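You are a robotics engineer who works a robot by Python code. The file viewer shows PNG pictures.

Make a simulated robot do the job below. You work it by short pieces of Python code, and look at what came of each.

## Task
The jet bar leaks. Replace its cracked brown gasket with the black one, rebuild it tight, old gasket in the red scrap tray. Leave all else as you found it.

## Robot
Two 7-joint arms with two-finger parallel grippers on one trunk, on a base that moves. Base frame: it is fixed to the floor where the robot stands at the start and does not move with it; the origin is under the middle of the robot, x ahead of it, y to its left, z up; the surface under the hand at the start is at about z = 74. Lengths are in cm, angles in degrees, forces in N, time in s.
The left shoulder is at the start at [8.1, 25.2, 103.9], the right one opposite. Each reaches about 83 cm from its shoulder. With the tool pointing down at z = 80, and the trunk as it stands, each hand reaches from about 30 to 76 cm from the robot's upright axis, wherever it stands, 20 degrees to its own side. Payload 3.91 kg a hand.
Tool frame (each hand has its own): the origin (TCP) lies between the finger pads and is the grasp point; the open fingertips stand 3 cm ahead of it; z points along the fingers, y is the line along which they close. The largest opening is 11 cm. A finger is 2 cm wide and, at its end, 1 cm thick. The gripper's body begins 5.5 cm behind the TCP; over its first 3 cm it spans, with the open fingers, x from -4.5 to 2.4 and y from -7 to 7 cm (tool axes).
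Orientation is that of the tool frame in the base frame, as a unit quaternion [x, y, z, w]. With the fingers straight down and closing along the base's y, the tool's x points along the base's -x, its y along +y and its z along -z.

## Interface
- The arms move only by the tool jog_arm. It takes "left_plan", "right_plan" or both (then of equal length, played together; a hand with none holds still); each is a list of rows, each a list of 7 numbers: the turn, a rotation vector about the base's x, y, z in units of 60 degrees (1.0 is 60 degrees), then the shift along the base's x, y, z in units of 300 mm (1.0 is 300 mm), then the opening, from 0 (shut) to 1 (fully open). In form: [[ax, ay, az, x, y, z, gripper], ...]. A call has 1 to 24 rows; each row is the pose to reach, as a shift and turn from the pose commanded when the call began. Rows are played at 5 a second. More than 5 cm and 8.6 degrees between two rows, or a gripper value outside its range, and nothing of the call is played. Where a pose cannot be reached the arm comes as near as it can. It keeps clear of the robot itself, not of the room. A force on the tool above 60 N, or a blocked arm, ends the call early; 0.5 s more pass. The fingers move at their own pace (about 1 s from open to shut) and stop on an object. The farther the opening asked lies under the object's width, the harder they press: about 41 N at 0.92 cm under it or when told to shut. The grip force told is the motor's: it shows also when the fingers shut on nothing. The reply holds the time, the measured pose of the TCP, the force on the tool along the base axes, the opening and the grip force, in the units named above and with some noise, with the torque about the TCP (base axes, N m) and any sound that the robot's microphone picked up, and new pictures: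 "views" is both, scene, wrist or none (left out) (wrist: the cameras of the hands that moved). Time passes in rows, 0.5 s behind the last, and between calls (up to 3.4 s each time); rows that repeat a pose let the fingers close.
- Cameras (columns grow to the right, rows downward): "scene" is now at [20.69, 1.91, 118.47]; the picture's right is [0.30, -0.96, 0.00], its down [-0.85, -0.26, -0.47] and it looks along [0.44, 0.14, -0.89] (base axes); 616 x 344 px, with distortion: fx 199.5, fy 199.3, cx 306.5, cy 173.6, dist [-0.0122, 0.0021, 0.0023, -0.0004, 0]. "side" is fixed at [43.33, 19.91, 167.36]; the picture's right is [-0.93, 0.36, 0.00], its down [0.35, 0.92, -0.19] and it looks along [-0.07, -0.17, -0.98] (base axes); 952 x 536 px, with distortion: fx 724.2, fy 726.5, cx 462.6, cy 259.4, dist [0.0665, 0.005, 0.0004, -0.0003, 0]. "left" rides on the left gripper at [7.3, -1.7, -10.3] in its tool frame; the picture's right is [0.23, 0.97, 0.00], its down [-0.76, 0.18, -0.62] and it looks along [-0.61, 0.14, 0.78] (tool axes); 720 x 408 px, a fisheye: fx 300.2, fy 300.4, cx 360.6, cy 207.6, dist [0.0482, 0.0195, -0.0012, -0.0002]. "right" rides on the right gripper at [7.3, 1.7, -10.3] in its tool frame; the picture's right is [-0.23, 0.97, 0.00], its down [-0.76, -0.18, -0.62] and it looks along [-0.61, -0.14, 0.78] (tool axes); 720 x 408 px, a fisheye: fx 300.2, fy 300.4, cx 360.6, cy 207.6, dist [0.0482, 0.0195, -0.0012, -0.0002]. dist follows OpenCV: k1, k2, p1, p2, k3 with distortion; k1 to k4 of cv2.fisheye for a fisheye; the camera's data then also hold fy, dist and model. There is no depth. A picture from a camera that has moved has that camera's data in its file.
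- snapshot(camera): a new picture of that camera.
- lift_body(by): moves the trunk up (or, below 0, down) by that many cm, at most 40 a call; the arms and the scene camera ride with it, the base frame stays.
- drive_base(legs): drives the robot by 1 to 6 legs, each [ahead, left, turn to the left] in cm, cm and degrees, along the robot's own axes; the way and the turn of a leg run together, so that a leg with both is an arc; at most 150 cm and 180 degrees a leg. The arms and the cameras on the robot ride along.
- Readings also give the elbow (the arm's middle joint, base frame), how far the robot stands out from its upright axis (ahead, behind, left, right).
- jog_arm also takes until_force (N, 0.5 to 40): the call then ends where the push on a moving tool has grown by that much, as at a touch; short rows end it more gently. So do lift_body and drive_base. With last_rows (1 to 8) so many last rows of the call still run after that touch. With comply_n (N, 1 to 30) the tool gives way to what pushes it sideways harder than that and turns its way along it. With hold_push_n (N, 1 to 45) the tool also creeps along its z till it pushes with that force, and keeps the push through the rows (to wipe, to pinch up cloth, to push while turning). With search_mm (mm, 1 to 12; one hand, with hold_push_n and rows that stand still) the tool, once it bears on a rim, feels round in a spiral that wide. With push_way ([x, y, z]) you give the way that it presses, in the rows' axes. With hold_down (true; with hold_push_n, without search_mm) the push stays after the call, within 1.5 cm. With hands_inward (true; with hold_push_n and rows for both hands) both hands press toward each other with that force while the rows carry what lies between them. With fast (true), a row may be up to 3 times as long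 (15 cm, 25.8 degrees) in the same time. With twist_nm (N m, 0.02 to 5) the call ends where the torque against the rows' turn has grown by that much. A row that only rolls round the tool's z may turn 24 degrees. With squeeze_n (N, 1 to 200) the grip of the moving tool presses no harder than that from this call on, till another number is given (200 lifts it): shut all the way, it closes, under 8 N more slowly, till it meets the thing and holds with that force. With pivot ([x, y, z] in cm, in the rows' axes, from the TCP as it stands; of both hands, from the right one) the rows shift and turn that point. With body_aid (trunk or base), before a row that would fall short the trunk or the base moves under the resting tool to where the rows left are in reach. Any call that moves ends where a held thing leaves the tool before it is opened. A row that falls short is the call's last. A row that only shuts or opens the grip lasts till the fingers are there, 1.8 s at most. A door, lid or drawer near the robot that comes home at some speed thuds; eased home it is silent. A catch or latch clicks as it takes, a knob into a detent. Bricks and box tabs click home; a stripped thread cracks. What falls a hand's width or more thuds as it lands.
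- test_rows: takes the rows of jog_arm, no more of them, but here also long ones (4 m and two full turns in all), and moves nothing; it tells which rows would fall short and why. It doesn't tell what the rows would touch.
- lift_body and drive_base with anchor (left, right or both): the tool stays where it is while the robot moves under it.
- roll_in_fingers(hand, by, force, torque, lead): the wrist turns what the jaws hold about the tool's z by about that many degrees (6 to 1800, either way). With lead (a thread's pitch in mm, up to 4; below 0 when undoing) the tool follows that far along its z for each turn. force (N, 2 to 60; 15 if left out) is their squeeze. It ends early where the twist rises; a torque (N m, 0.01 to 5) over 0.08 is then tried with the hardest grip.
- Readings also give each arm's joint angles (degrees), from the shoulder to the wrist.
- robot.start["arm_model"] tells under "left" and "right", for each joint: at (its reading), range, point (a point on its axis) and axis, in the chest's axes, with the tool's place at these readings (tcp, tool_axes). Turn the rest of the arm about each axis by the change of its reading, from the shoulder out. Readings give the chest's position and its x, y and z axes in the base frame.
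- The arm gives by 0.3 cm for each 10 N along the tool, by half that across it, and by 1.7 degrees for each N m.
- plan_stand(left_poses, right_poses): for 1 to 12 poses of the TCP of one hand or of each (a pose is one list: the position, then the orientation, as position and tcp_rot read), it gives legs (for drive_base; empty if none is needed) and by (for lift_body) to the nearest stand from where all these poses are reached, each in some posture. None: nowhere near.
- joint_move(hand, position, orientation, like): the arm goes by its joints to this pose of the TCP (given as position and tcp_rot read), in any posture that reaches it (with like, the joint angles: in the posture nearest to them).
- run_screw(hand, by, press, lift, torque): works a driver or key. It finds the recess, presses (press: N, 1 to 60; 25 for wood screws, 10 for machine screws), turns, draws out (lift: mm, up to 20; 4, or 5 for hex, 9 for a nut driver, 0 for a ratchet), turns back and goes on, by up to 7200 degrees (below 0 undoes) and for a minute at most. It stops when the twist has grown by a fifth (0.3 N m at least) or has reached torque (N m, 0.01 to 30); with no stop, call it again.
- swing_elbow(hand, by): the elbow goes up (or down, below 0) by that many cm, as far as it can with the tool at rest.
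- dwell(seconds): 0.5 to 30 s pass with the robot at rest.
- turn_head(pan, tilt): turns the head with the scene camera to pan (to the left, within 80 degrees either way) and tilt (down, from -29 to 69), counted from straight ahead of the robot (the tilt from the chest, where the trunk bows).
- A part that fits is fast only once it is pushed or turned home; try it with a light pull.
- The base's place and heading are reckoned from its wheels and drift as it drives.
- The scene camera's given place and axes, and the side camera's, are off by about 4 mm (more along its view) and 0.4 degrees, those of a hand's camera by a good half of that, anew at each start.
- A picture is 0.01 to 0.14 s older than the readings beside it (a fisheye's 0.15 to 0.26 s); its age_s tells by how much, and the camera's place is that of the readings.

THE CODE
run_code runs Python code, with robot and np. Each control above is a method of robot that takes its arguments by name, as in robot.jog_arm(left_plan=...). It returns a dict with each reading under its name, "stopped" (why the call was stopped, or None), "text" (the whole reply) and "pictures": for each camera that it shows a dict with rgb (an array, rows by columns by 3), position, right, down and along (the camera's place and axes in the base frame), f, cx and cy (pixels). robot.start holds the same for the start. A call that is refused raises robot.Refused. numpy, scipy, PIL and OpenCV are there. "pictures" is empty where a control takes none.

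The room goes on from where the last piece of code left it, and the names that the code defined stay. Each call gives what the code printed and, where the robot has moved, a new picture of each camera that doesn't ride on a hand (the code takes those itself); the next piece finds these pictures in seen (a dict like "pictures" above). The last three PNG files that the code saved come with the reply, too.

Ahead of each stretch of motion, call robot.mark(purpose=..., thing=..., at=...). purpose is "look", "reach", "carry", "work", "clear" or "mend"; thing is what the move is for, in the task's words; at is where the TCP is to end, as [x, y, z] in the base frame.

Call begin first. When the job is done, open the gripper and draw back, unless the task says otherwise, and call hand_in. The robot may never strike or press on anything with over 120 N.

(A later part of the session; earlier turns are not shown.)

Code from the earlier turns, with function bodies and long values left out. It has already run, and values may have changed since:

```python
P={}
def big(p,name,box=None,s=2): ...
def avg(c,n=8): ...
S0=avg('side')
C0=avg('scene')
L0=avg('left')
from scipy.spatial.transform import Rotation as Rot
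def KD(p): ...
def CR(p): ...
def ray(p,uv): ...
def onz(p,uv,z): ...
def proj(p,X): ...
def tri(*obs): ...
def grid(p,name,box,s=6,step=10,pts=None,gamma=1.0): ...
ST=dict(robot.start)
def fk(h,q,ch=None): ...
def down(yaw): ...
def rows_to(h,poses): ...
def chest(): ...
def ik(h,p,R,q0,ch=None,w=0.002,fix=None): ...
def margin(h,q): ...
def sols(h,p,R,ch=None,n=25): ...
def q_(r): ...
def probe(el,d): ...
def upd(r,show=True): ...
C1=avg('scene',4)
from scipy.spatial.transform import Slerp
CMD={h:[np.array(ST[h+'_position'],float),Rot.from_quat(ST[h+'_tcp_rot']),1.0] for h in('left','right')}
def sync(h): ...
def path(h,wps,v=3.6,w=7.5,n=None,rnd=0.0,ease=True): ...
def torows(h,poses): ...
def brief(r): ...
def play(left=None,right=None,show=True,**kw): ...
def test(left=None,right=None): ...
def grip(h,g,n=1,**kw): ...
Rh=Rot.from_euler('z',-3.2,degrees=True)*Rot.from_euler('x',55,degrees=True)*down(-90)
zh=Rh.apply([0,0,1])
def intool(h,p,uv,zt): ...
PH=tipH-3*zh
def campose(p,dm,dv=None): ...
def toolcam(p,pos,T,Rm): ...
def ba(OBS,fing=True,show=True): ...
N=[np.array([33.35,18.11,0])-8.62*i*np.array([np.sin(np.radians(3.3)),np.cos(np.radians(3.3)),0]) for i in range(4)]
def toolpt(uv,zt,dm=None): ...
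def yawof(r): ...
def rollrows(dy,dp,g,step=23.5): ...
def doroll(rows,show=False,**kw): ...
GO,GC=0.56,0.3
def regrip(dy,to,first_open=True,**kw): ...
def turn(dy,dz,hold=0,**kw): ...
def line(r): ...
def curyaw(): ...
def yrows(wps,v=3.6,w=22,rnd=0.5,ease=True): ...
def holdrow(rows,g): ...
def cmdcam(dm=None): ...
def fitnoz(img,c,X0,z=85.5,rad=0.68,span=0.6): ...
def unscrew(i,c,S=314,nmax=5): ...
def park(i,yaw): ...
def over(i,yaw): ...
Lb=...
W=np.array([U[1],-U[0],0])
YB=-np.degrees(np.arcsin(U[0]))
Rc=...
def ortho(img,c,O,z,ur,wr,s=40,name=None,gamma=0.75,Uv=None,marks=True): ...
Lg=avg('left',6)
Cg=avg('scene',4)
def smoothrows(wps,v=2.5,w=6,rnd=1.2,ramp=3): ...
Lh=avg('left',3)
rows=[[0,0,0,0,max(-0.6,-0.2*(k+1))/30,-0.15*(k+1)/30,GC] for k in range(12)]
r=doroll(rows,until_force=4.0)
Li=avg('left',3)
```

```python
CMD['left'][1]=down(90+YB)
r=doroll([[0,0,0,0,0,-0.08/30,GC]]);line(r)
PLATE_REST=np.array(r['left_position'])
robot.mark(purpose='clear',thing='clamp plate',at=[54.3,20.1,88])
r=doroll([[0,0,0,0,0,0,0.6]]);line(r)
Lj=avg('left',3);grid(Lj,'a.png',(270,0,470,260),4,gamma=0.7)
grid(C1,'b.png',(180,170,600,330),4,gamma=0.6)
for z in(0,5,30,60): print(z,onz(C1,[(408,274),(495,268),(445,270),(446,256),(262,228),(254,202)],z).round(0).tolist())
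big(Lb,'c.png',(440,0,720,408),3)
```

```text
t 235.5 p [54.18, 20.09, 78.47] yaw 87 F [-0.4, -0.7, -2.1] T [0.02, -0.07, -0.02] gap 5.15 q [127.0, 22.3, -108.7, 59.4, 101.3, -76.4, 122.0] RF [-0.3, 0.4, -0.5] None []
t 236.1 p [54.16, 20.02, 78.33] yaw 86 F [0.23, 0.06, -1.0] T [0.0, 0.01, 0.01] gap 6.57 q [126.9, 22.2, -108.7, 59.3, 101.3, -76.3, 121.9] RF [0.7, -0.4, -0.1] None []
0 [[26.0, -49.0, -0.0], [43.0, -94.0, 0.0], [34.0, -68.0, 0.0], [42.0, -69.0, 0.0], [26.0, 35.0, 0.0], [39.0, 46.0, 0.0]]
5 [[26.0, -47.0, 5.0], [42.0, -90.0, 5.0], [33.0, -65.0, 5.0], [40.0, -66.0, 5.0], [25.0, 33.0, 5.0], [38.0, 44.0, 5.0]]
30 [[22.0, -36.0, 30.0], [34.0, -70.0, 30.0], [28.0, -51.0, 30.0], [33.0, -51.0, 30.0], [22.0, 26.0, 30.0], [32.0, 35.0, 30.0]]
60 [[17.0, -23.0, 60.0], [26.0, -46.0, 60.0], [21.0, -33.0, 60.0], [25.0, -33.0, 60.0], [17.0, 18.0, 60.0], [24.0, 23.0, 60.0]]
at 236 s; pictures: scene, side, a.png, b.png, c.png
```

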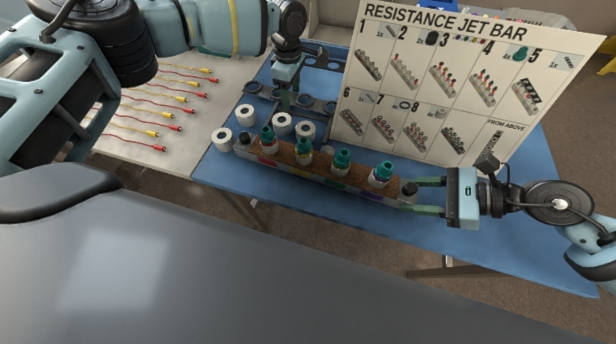

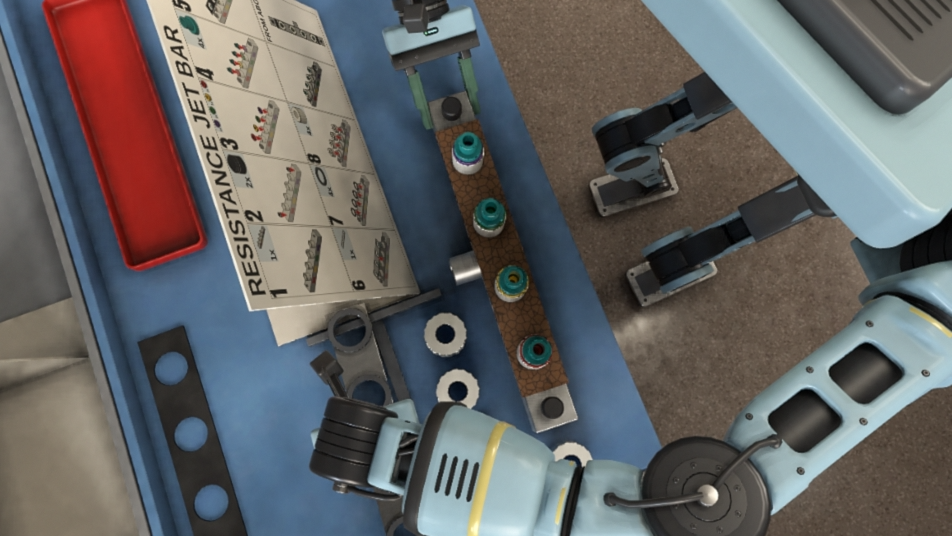

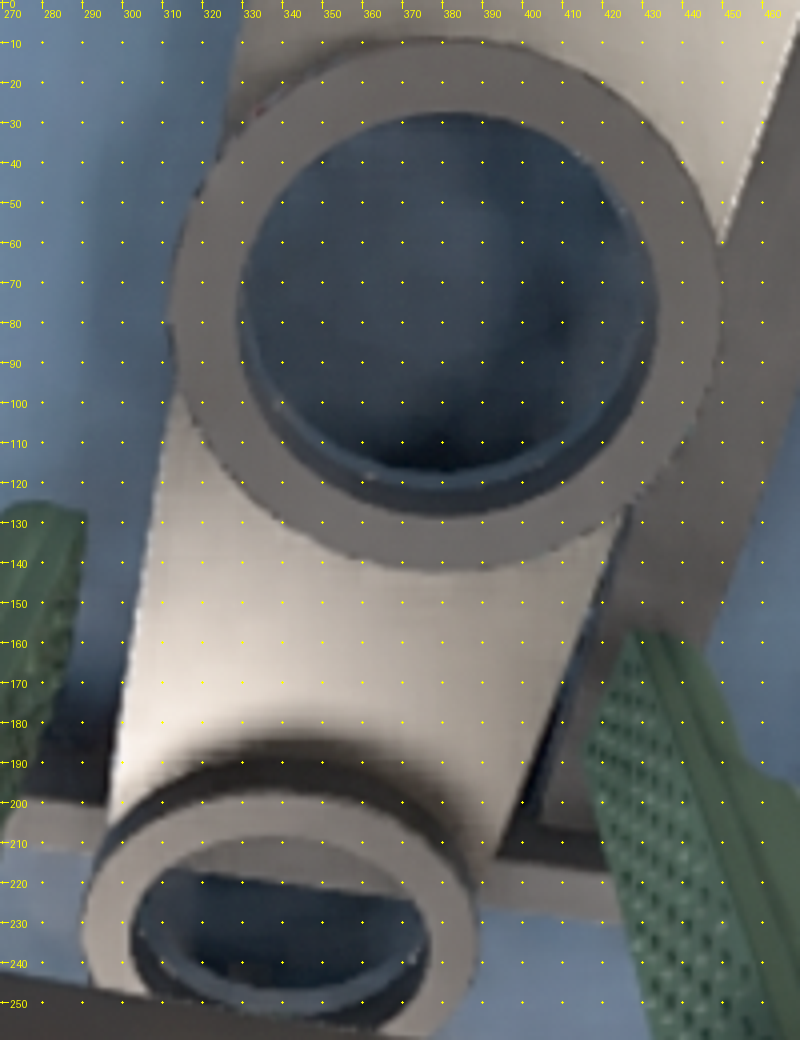

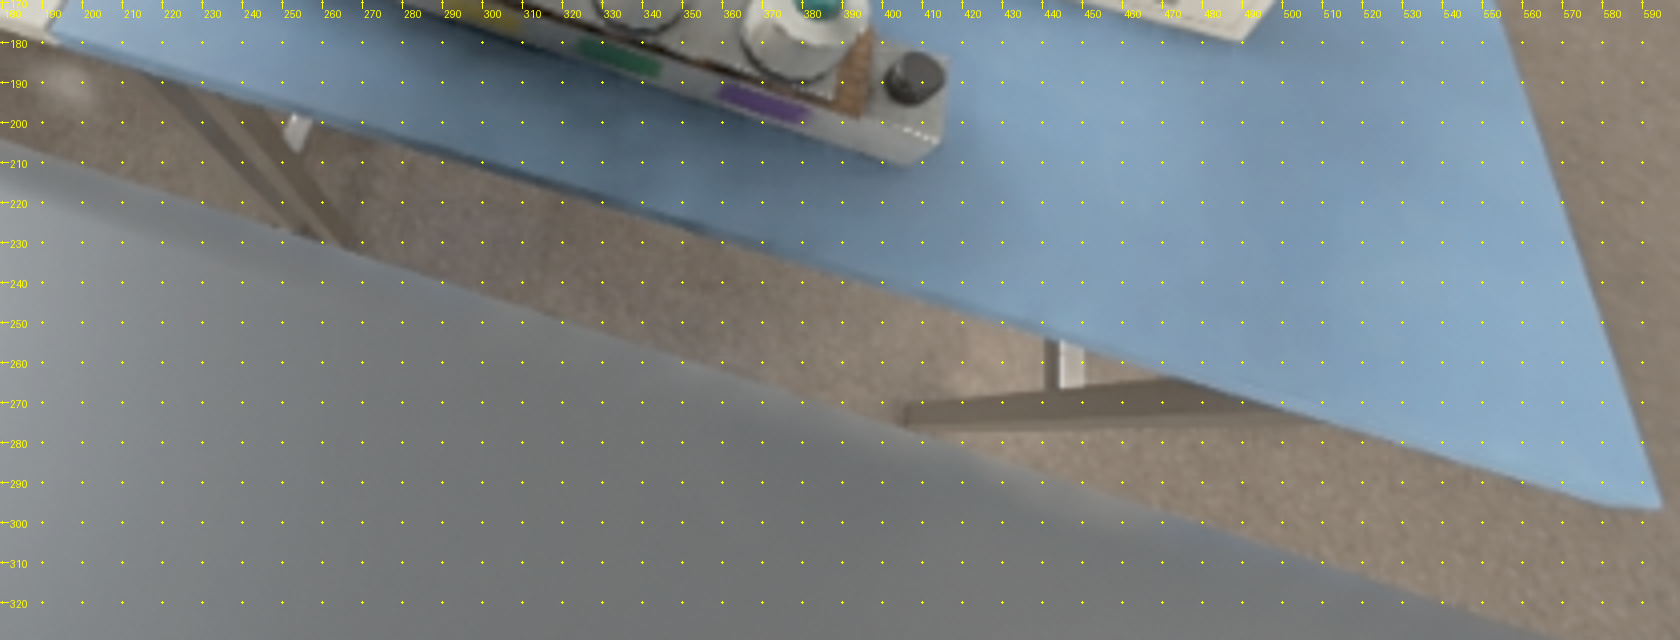

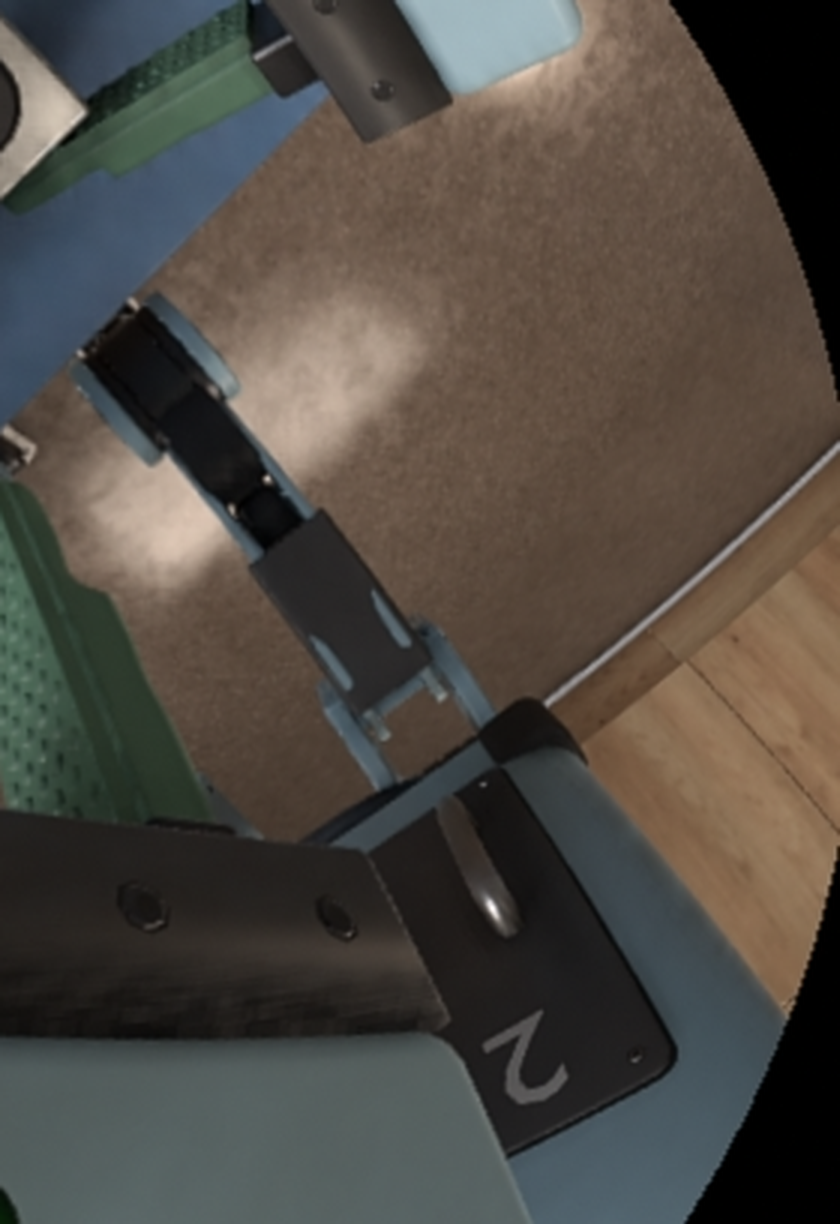

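```python
print('bumper',tri((Lb,(617,236)),(Rc,(24,283))),ST['chest position'])
cp,ca=chest()
for uv in[(617,236),(602,266),(610,310),(660,350)]:
    o=Lb['position'];d=ray(Lb,uv)
    print(uv,[(o+d*(y-o[1])/d[1]).round(1).tolist() for y in(-10,-14)])
# card top edge
Cn=avg('scene',3);grid(Cn,'a.png',(340,0,616,190),5)
print(tri((C1,(360.3,2)),(C0,(349.7,32)),(S0,(250,310))))
print(onz(S0,[(250,310),(200,160),(150,10)],99.7))
print(onz(Cn,[(361,0.5),(605,34)],99.7))
```

```text
bumper (array([-10.21, -15.42,  74.11]), array([0.45, 0.45])) [-5.63, -0.06, 104.4]
(617, 236) [[136.4, -10.0, 155.8], [33.9, -14.0, 99.0]]
(602, 266) [[-31.6, -10.0, 66.3], [37.3, -14.0, 100.8]]
(610, 310) [[-0.5, -10.0, 87.0], [36.7, -14.0, 100.4]]
(660, 350) [[-66.7, -10.0, 81.5], [38.0, -14.0, 100.5]]
(array([58.91,  5.72, 99.6 ]), array([0.23, 0.19, 0.39]))
[[ 58.98   5.35  99.7 ]
 [ 58.93 -10.2   99.7 ]
 [ 58.76 -26.69  99.7 ]]
[[ 57.32   5.68  99.7 ]
 [ 58.46 -35.84  99.7 ]]
at 236 s; pictures: a.png
```

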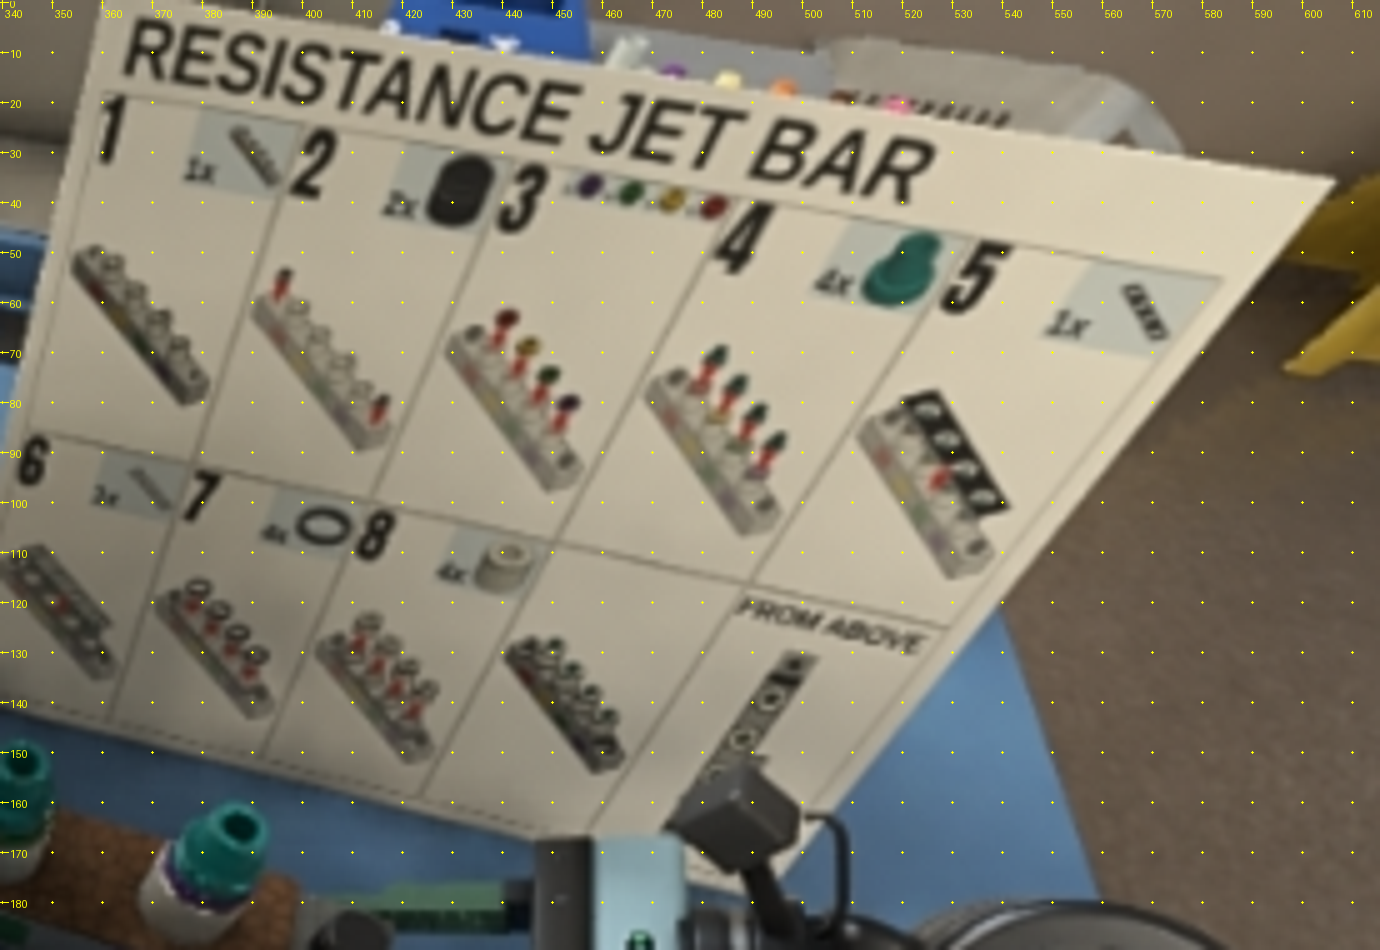

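```python
CA,CB=np.array([58.9,5.7,99.7]),np.array([58.5,-36,99.7]);CA0,CB0=np.array([44,5.7,74.]),np.array([43.4,-36,74.])
cs=np.array([(1-t)*((1-s)*CA+s*CB)+t*((1-s)*CA0+s*CB0) for s in np.linspace(0,1,43) for t in np.linspace(0,1,31)])
def clear(h,q,ch=None):
    t,Rt,pts=fk(h,q,ch);out=[]
    for a,b in[(pts[1],pts[3]),(pts[3],pts[5]),(pts[5],t)]:
        L=np.linalg.norm(b-a);s=np.clip((cs-a)@(b-a)/L**2,0,1)
        out.append(np.linalg.norm(cs-(a+s[:,None]*(b-a)),axis=1).min())
    return np.array(out)
cp,ca=chest()
for dy in[0,-8,-15]:
    ch=(cp+[27.5,dy,0],ca)
    for fx in[105,110,114,118]:
        q,e=ik('right',np.array([72,-28,79.3]),down(-90),np.array([140,20,-130,80,-90,60,0.]),ch,fix=fx)
        print(dy,fx,q.round(0),round(e,2),fk('right',q,ch)[2][3].round(0),clear('right',q,ch))
    q,e=ik('left',np.array([76.2,16.1,77]),down(-90),np.array([125,20,-105,60,100,-76,-50.]),ch,fix=104);print('  left',q.round(0),e,clear('left',q,ch),fk('left',q,ch)[2][3])
Sx=avg('side',6);grid(Sx,'a.png',(30,0,230,290),5)
```

```text
0 105 [ 130.   46. -107.   92.  -86.   77.  -45.] 0.0 [ 49. -47. 105.] [15.72  3.1  13.49]
0 110 [ 142.   41. -126.   92.  -76.   66.  -47.] 0.0 [ 49. -45. 110.] [16.66  4.97 13.49]
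0 114 [ 151.   35. -141.   92.  -65.   57.  -51.] 0.0 [ 50. -43. 114.] [17.95  6.66 13.49]
0 118 [ 154.   31. -147.   92.  -60.   53.  -53.] 0.15 [ 50. -41. 116.] [18.75  7.29 13.38]
  left [ 127.   26. -108.   77.   97.  -74.  -40.] 0.0005793595321105644 [30.85 19.65 20.52] [ 54.87  36.93 104.  ]
-8 105 [ 129.   36. -106.   91.  -86.   77.  -36.] 0.0 [ 52. -51. 105.] [16.63  5.14 13.49]
-8 110 [ 140.   32. -123.   91.  -76.   66.  -38.] 0.0 [ 52. -49. 110.] [17.28  6.15 13.49]
-8 114 [ 148.   26. -136.   91.  -65.   57.  -42.] 0.0 [ 52. -46. 114.] [18.19  7.36 13.49]
-8 118 [ 154.   20. -147.   91.  -54.   49.  -47.] 0.08 [ 52. -43. 117.] [19.22  8.26 13.41]
  left [ 127.   36. -108.   79.   96.  -74.  -47.] 0.0006015314000794127 [27.77 18.79 20.51] [ 52.41  34.07 104.  ]
-15 105 [ 129.   26. -105.   88.  -85.   77.  -30.] 0.0 [ 54. -53. 105.] [17.61  6.57 13.49]
-15 110 [ 139.   22. -121.   88.  -74.   66.  -32.] 0.0 [ 55. -51. 110.] [18.06  7.16 13.49]
-15 114 [ 147.   16. -134.   88.  -62.   57.  -36.] 0.0 [ 54. -48. 114.] [18.71  7.93 13.49]
-15 118 [ 153.    9. -147.   88.  -46.   48.  -44.] 0.05 [ 54. -44. 117.] [19.61  8.71 13.43]
  left [ 128.   43. -109.   78.   96.  -74.  -55.] 0.0005737301909335647 [24.96 17.48 20.51] [ 50.09  30.5  104.  ]
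at 236 s; pictures: a.png
```

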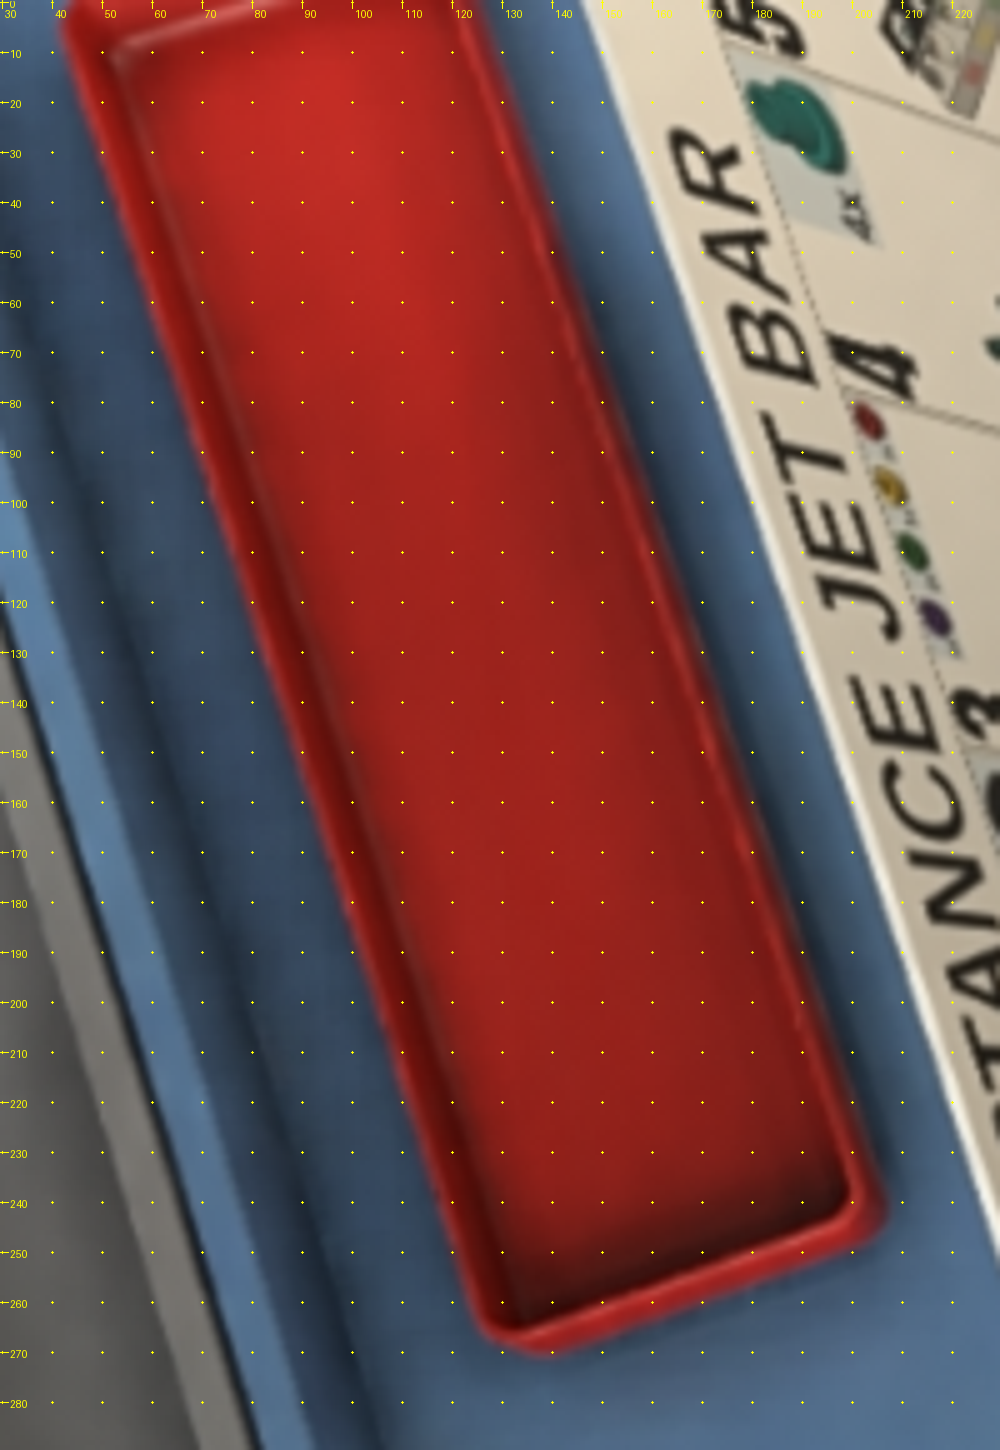

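```python
for dy in[-6,-12]:
    ch=(cp+[27.5,dy,0],ca)
    for fx in[98,105,110,114]:
        q,e=ik('right',np.array([72,-37.3,78.8]),down(-90),np.array([140,20,-130,80,-90,60,0.]),ch,fix=fx)
        print(dy,fx,q.round(0),round(e,2),fk('right',q,ch)[2][3].round(0),clear('right',q,ch))
    for fx in[104,112,120]:
        q,e=ik('right',np.array([72,-37.3,106]),down(-90),np.array([140,20,-130,80,-90,60,0.]),ch,fix=fx)
        print('  high',dy,fx,q.round(0),round(e,2),fk('right',q,ch)[2][3].round(0),clear('right',q,ch))
for z in(74.3,76,77): print(z,onz(Sx,[(129,267),(201,243),(44,2),(121,0),(52,8)],z).round(1).tolist())
```

```text
-6 98 [110.  50. -79.  91. -99.  90. -50.] 0.0 [ 47. -55.  98.] [19.82  8.91 13.69]
-6 105 [ 130.   49. -109.   91.  -86.   76.  -49.] 0.0 [ 47. -54. 105.] [21.32  8.82 13.69]
-6 110 [ 143.   44. -129.   91.  -75.   65.  -51.] 0.0 [ 48. -53. 110.] [21.55  8.77 13.69]
-6 114 [ 152.   37. -144.   91.  -64.   56.  -55.] 0.0 [ 49. -50. 114.] [21.53  8.75 13.69]
  high -6 104 [137.  44. -72.  81. -85. 115. -51.] 0.95 [ 48. -53. 110.] [21.37 19.22 14.72]
  high -6 112 [142.  43. -81.  78. -81. 114. -52.] 0.0 [ 48. -52. 112.] [22.   20.14 14.95]
  high -6 120 [ 165.   40. -119.   78.  -61.   97.  -59.] 0.0 [ 45. -51. 120.] [26.84 24.19 14.95]
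-12 98 [111.  43. -81.  92. -99.  90. -42.] 0.0 [ 49. -58.  98.] [21.53 10.18 13.69]
-12 105 [ 130.   42. -108.   92.  -86.   76.  -42.] 0.0 [ 50. -58. 105.] [22.71 10.09 13.69]
-12 110 [ 141.   38. -126.   92.  -76.   65.  -44.] 0.0 [ 50. -56. 110.] [22.76  9.96 13.69]
-12 114 [ 150.   31. -140.   92.  -65.   56.  -47.] 0.0 [ 51. -53. 114.] [22.58  9.81 13.69]
  high -12 104 [136.  38. -70.  82. -84. 115. -43.] 0.95 [ 51. -56. 110.] [22.57 20.34 14.72]
  high -12 112 [141.  37. -78.  79. -80. 114. -45.] 0.0 [ 50. -55. 112.] [23.12 21.19 14.95]
  high -12 120 [ 162.   35. -113.   79.  -61.   97.  -51.] 0.0 [ 47. -54. 120.] [27.52 24.83 14.95]
74.3 [[77.5, -11.0, 74.3], [68.0, -10.7, 74.3], [77.4, -50.0, 74.3], [67.7, -46.9, 74.3], [76.6, -48.8, 74.3]]
76 [[76.8, -10.4, 76.0], [67.6, -10.2, 76.0], [76.7, -48.7, 76.0], [67.3, -45.7, 76.0], [76.0, -47.5, 76.0]]
77 [[76.5, -10.1, 77.0], [67.3, -9.8, 77.0], [76.4, -48.0, 77.0], [67.0, -44.9, 77.0], [75.7, -46.8, 77.0]]
at 236 s; pictures: none, as the robot has not moved
```

```python
GP=(N[2]+N[3])/2+[0.06,0,0]
Rv=down(-90+YB)
robot.mark(purpose='reach',thing='cracked brown gasket',at=list(GP+[0,0,81.0]))
CMD['right'][2]=0.3
r=play(right=[(CMD['right'][0],CMD['right'][1],0.72)],show=False)
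sl=Slerp([0,1],Rot.concatenate([Rh,Rv]))
p0=CMD['left'][0].copy()
pl=path('left',[([p0[0],p0[1],85],None,0.64),([51,24,90],down(0),None),([48,28,90.5],down(-90),0.68)],w=8.3,rnd=0.7)
pr=path('right',[(PH-2*zh+[0,0,3],Rh,0.72),([31.4,-14,89.5],sl(0.6),None),(GP+[0,0,90.3],Rv,0.7)],w=8,v=3,rnd=0.8,n=len(pl))
print(len(pl));test(left=pl,right=pr)
for k in range(len(pl)): print(pl[k][0],pr[k][0])
```

```text
25
every row is in reach
[54.33 20.11 80.52] [ 31.18 -16.91  78.66]
[54.3  20.14 83.73] [ 31.16 -17.32  79.72]
[54.11 20.36 85.32] [ 31.14 -17.65  80.74]
[53.81 20.72 85.79] [ 31.13 -17.8   81.68]
[53.5  21.08 86.25] [ 31.14 -17.77  82.53]
[53.19 21.44 86.71] [ 31.15 -17.58  83.3 ]
[52.88 21.8  87.17] [ 31.18 -17.22  84.  ]
[52.58 22.16 87.63] [ 31.2  -16.82  84.68]
[52.27 22.52 88.09] [ 31.23 -16.43  85.35]
[51.96 22.87 88.55] [ 31.26 -16.03  86.03]
[51.66 23.23 89.01] [ 31.29 -15.63  86.71]
[51.35 23.59 89.47] [ 31.31 -15.24  87.39]
[51.05 23.95 89.88] [ 31.34 -14.84  88.06]
[50.77 24.31 90.04] [ 31.38 -14.32  88.65]
[50.5  24.66 90.08] [ 31.42 -13.65  89.11]
[50.24 25.02 90.13] [ 31.48 -12.83  89.44]
[49.97 25.37 90.17] [ 31.55 -11.84  89.65]
[49.71 25.73 90.22] [ 31.63 -10.72  89.75]
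[49.44 26.08 90.26] [31.71 -9.58 89.83]
[49.17 26.44 90.3 ] [31.79 -8.45 89.92]
[48.91 26.79 90.35] [31.88 -7.31 90.01]
[48.64 27.15 90.39] [31.96 -6.17 90.09]
[48.37 27.5  90.44] [32.04 -5.03 90.18]
[48.11 27.86 90.48] [32.12 -3.9  90.27]
[48.  28.  90.5] [32.15 -3.44 90.3 ]
at 237 s; pictures: scene, side
```

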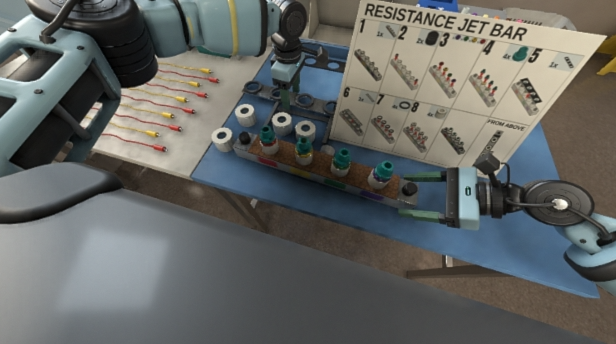

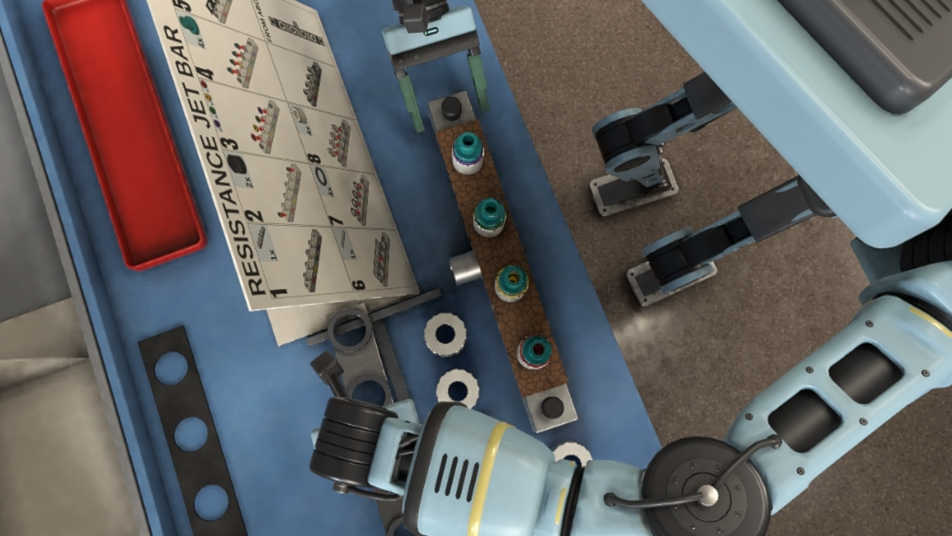

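```python
pl=path('left',[([p0[0],p0[1],83.5],None,0.64),([51,24,90],down(0),None),([48,28,90.5],down(-90),0.68)],w=8.3,v=3.6,rnd=0.7,n=24)
pr=path('right',[(PH-2*zh+[0,0,3],Rh,0.72),([31.4,-14,89.5],sl(0.6),None),(GP+[0,0,90.3],Rv,0.7)],w=8,v=3,rnd=0.8,n=24)
print(max(np.degrees((pl[k+1][1]*pl[k][1].inv()).magnitude()) for k in range(23)))
r=play(left=pl,right=pr)
Rk=avg('right',4);Lk=avg('left',4)
def cmdcamR(p):
    q=dict(p);T,Rm,_=CMD['right']
    q['position']=T+Rm.apply([7.3,1.7,-10.3])
    for k in('right','down','along'): q[k]=Rm.apply(down(0).inv().apply(P['right'][k]))
    return q
cR=cmdcamR(Rk)
print([fitnoz(Rk['rgb'],cR,N[i],z=85.7) for i in(2,3)],[fitnoz(Rk['rgb'],Rk,N[i],z=85.7) for i in(2,3)],N[2],N[3])
ortho(Rk['rgb'],cR,GP,78.8,(-8,8),(-4,4),80,'a.png');big(Lk,'b.png')
```

```text
8.190949514434925
t=242.4 stopped=None
left p=[47.97, 28.03, 90.37] yaw=-90.1 z=[-0.006, -0.003, -1.0] F=[-0.2, 0.9, 0.2] T=[-0.03, 0.01, 0.02] gap=7.46 grip=0.0 q=[134.7, 42.0, -96.7, 81.6, 98.1, -91.9, -50.6]
right p=[32.29, -3.42, 90.39] yaw=-93.4 z=[-0.006, 0.003, -1.0] F=[-0.1, -0.9, 0.6] T=[0.0, 0.0, 0.0] gap=7.72 grip=0.1 q=[124.9, 19.5, -80.8, 107.1, -86.0, 98.7, 1.2]
left joints allow a turn about the tool's z of: [120.0, -220.0]
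right joints allow a turn about the tool's z of: [170.0, -170.0]
[(array([32.3 ,  1.28, 85.7 ]), np.float64(0.6746680431173255), np.float64(0.8531290845549953)), (array([31.82, -7.2 , 85.7 ]), np.float64(0.6542413231117501), np.float64(0.7204528446280387))] [(array([32.36,  1.35, 85.7 ]), np.float64(0.6750348023081654), np.float64(0.8526772532110015)), (array([31.86, -7.13, 85.7 ]), np.float64(0.6540410569520562), np.float64(0.7208756274752914))] [32.31  0.88  0.  ] [31.87 -7.76  0.  ]
at 242 s; pictures: scene, side, a.png, b.png
```

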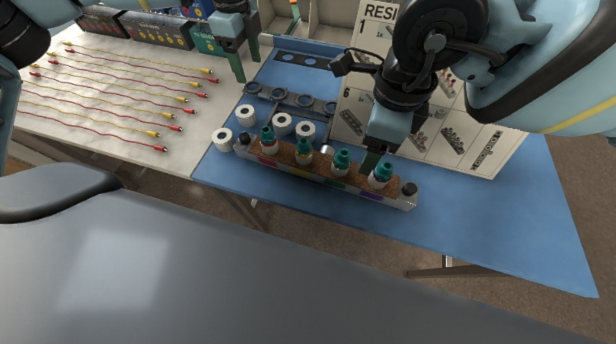

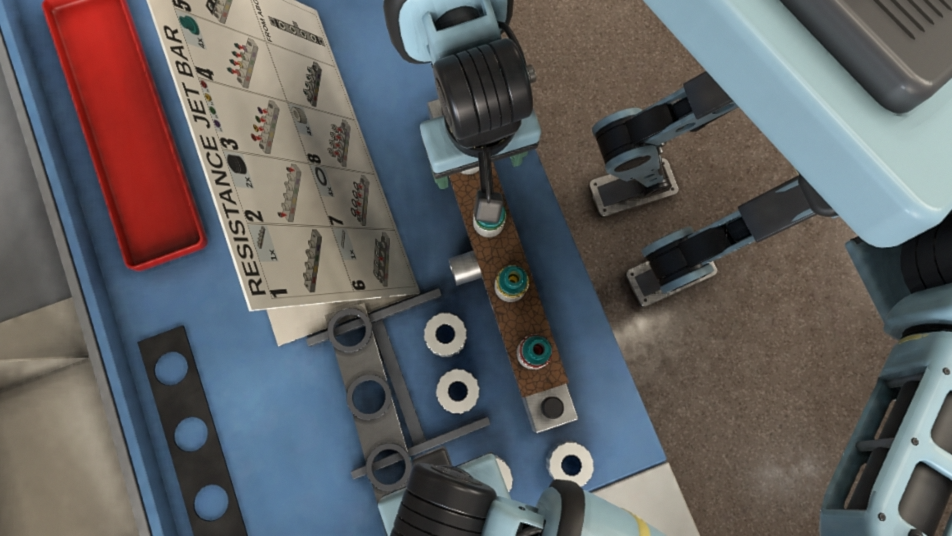

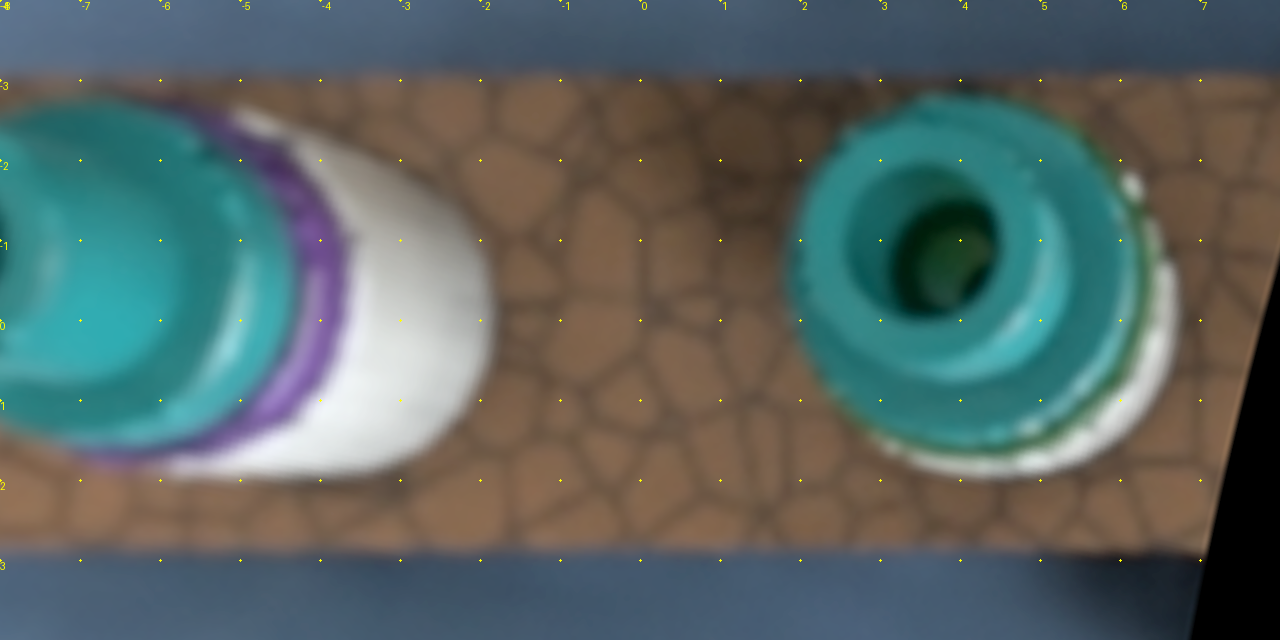

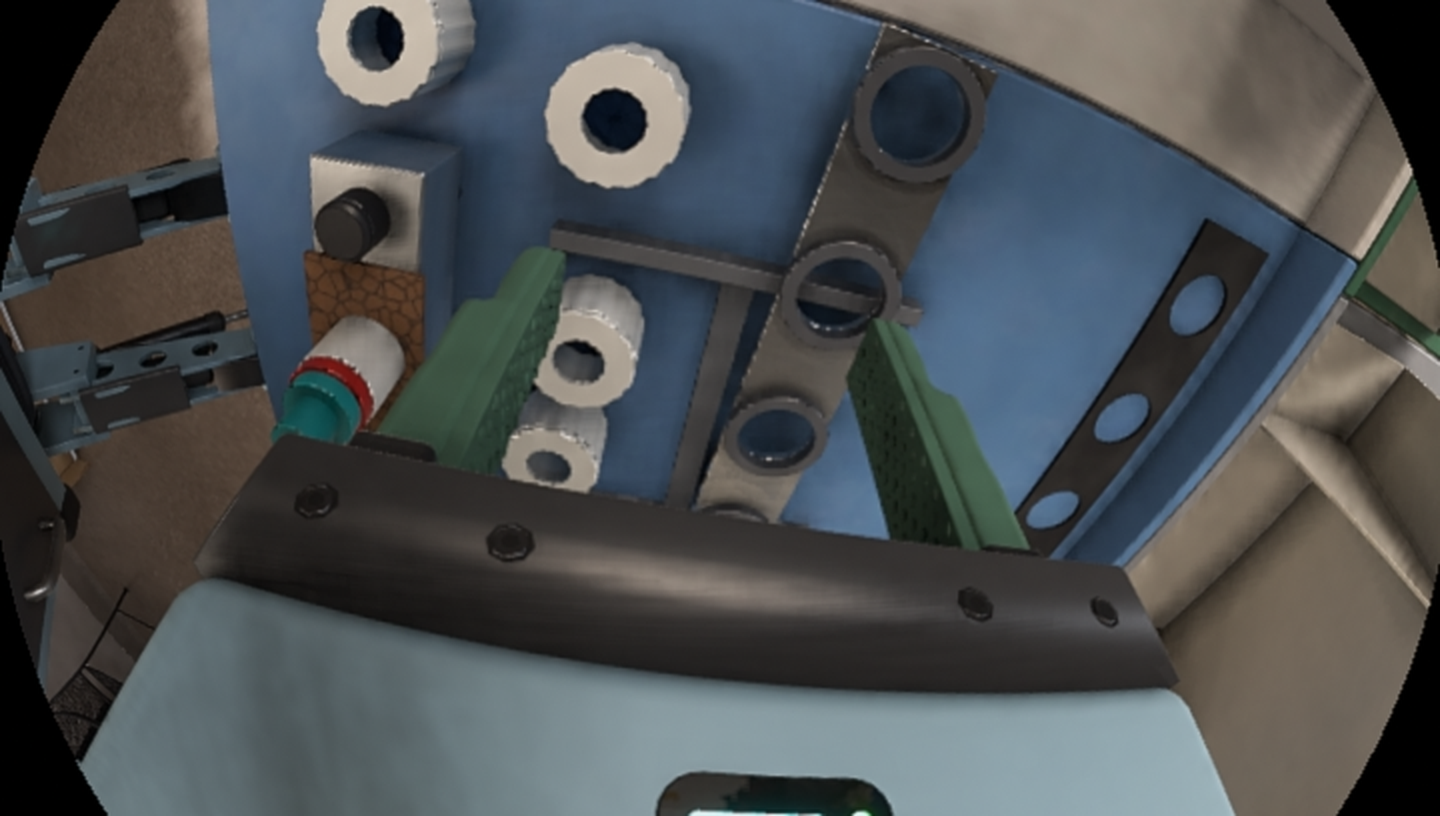

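```python
g=GP-0.1*W+[0,0,81.1]
pr=path('right',[(g,Rv,0.62)],v=2.8)
r=play(right=pr+[(g,Rv,0.35)],squeeze_n=25)
if 5.6<r['right_finger_gap']<6.1:
    robot.mark(purpose='carry',thing='cracked brown gasket',at=[72.1,-37.8,78.8])
    r=play(right=[(g+[0,0,z],Rv,0.35) for z in(0.1,0.25,0.45,0.7,1.0,1.4,1.4,1.4)],until_force=8)
Cf=avg('scene',4);grid(Cf,'c.png',(220,110,430,220),7,gamma=0.8);big(avg('right',2),'a.png');big(avg('left',2),'b.png',(100,60,300,260),5)
```

```text
t=244.7 stopped=None
left p=[47.97, 28.03, 90.38] yaw=-90.0 z=[-0.006, -0.003, -1.0] F=[0.4, -0.5, 0.8] T=[-0.02, -0.03, 0.03] gap=7.46 grip=0.1 q=[134.7, 42.0, -96.7, 81.6, 98.1, -91.9, -50.5]
right p=[32.3, -3.31, 81.04] yaw=-93.5 z=[0.0, 0.003, -1.0] F=[1.0, -0.6, -0.4] T=[0.01, 0.01, 0.03] gap=5.82 grip=22.0 q=[116.4, 20.2, -87.4, 108.1, -96.7, 91.9, 0.9]
right joints allow a turn about the tool's z of: [170.0, -170.0]
t=246.5 stopped=None
left p=[47.97, 28.04, 90.39] yaw=-90.0 z=[-0.006, -0.003, -1.0] F=[0.1, 0.5, -0.2] T=[0.02, 0.01, 0.02] gap=7.46 grip=0.1 q=[134.7, 42.0, -96.7, 81.6, 98.1, -91.9, -50.5]
right p=[32.28, -3.34, 82.55] yaw=-93.5 z=[0.001, 0.001, -1.0] F=[-0.2, -0.7, -0.8] T=[-0.04, 0.01, 0.02] gap=5.82 grip=21.9 q=[117.5, 20.1, -86.3, 108.3, -95.3, 93.1, 1.1]
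left_mean force: [-0.19, 0.5, 0.09]
right_mean force: [-1.08, -0.32, -0.78]
right joints allow a turn about the tool's z of: [170.0, -170.0]
at 247 s; pictures: scene, side, c.png, a.png, b.png
```

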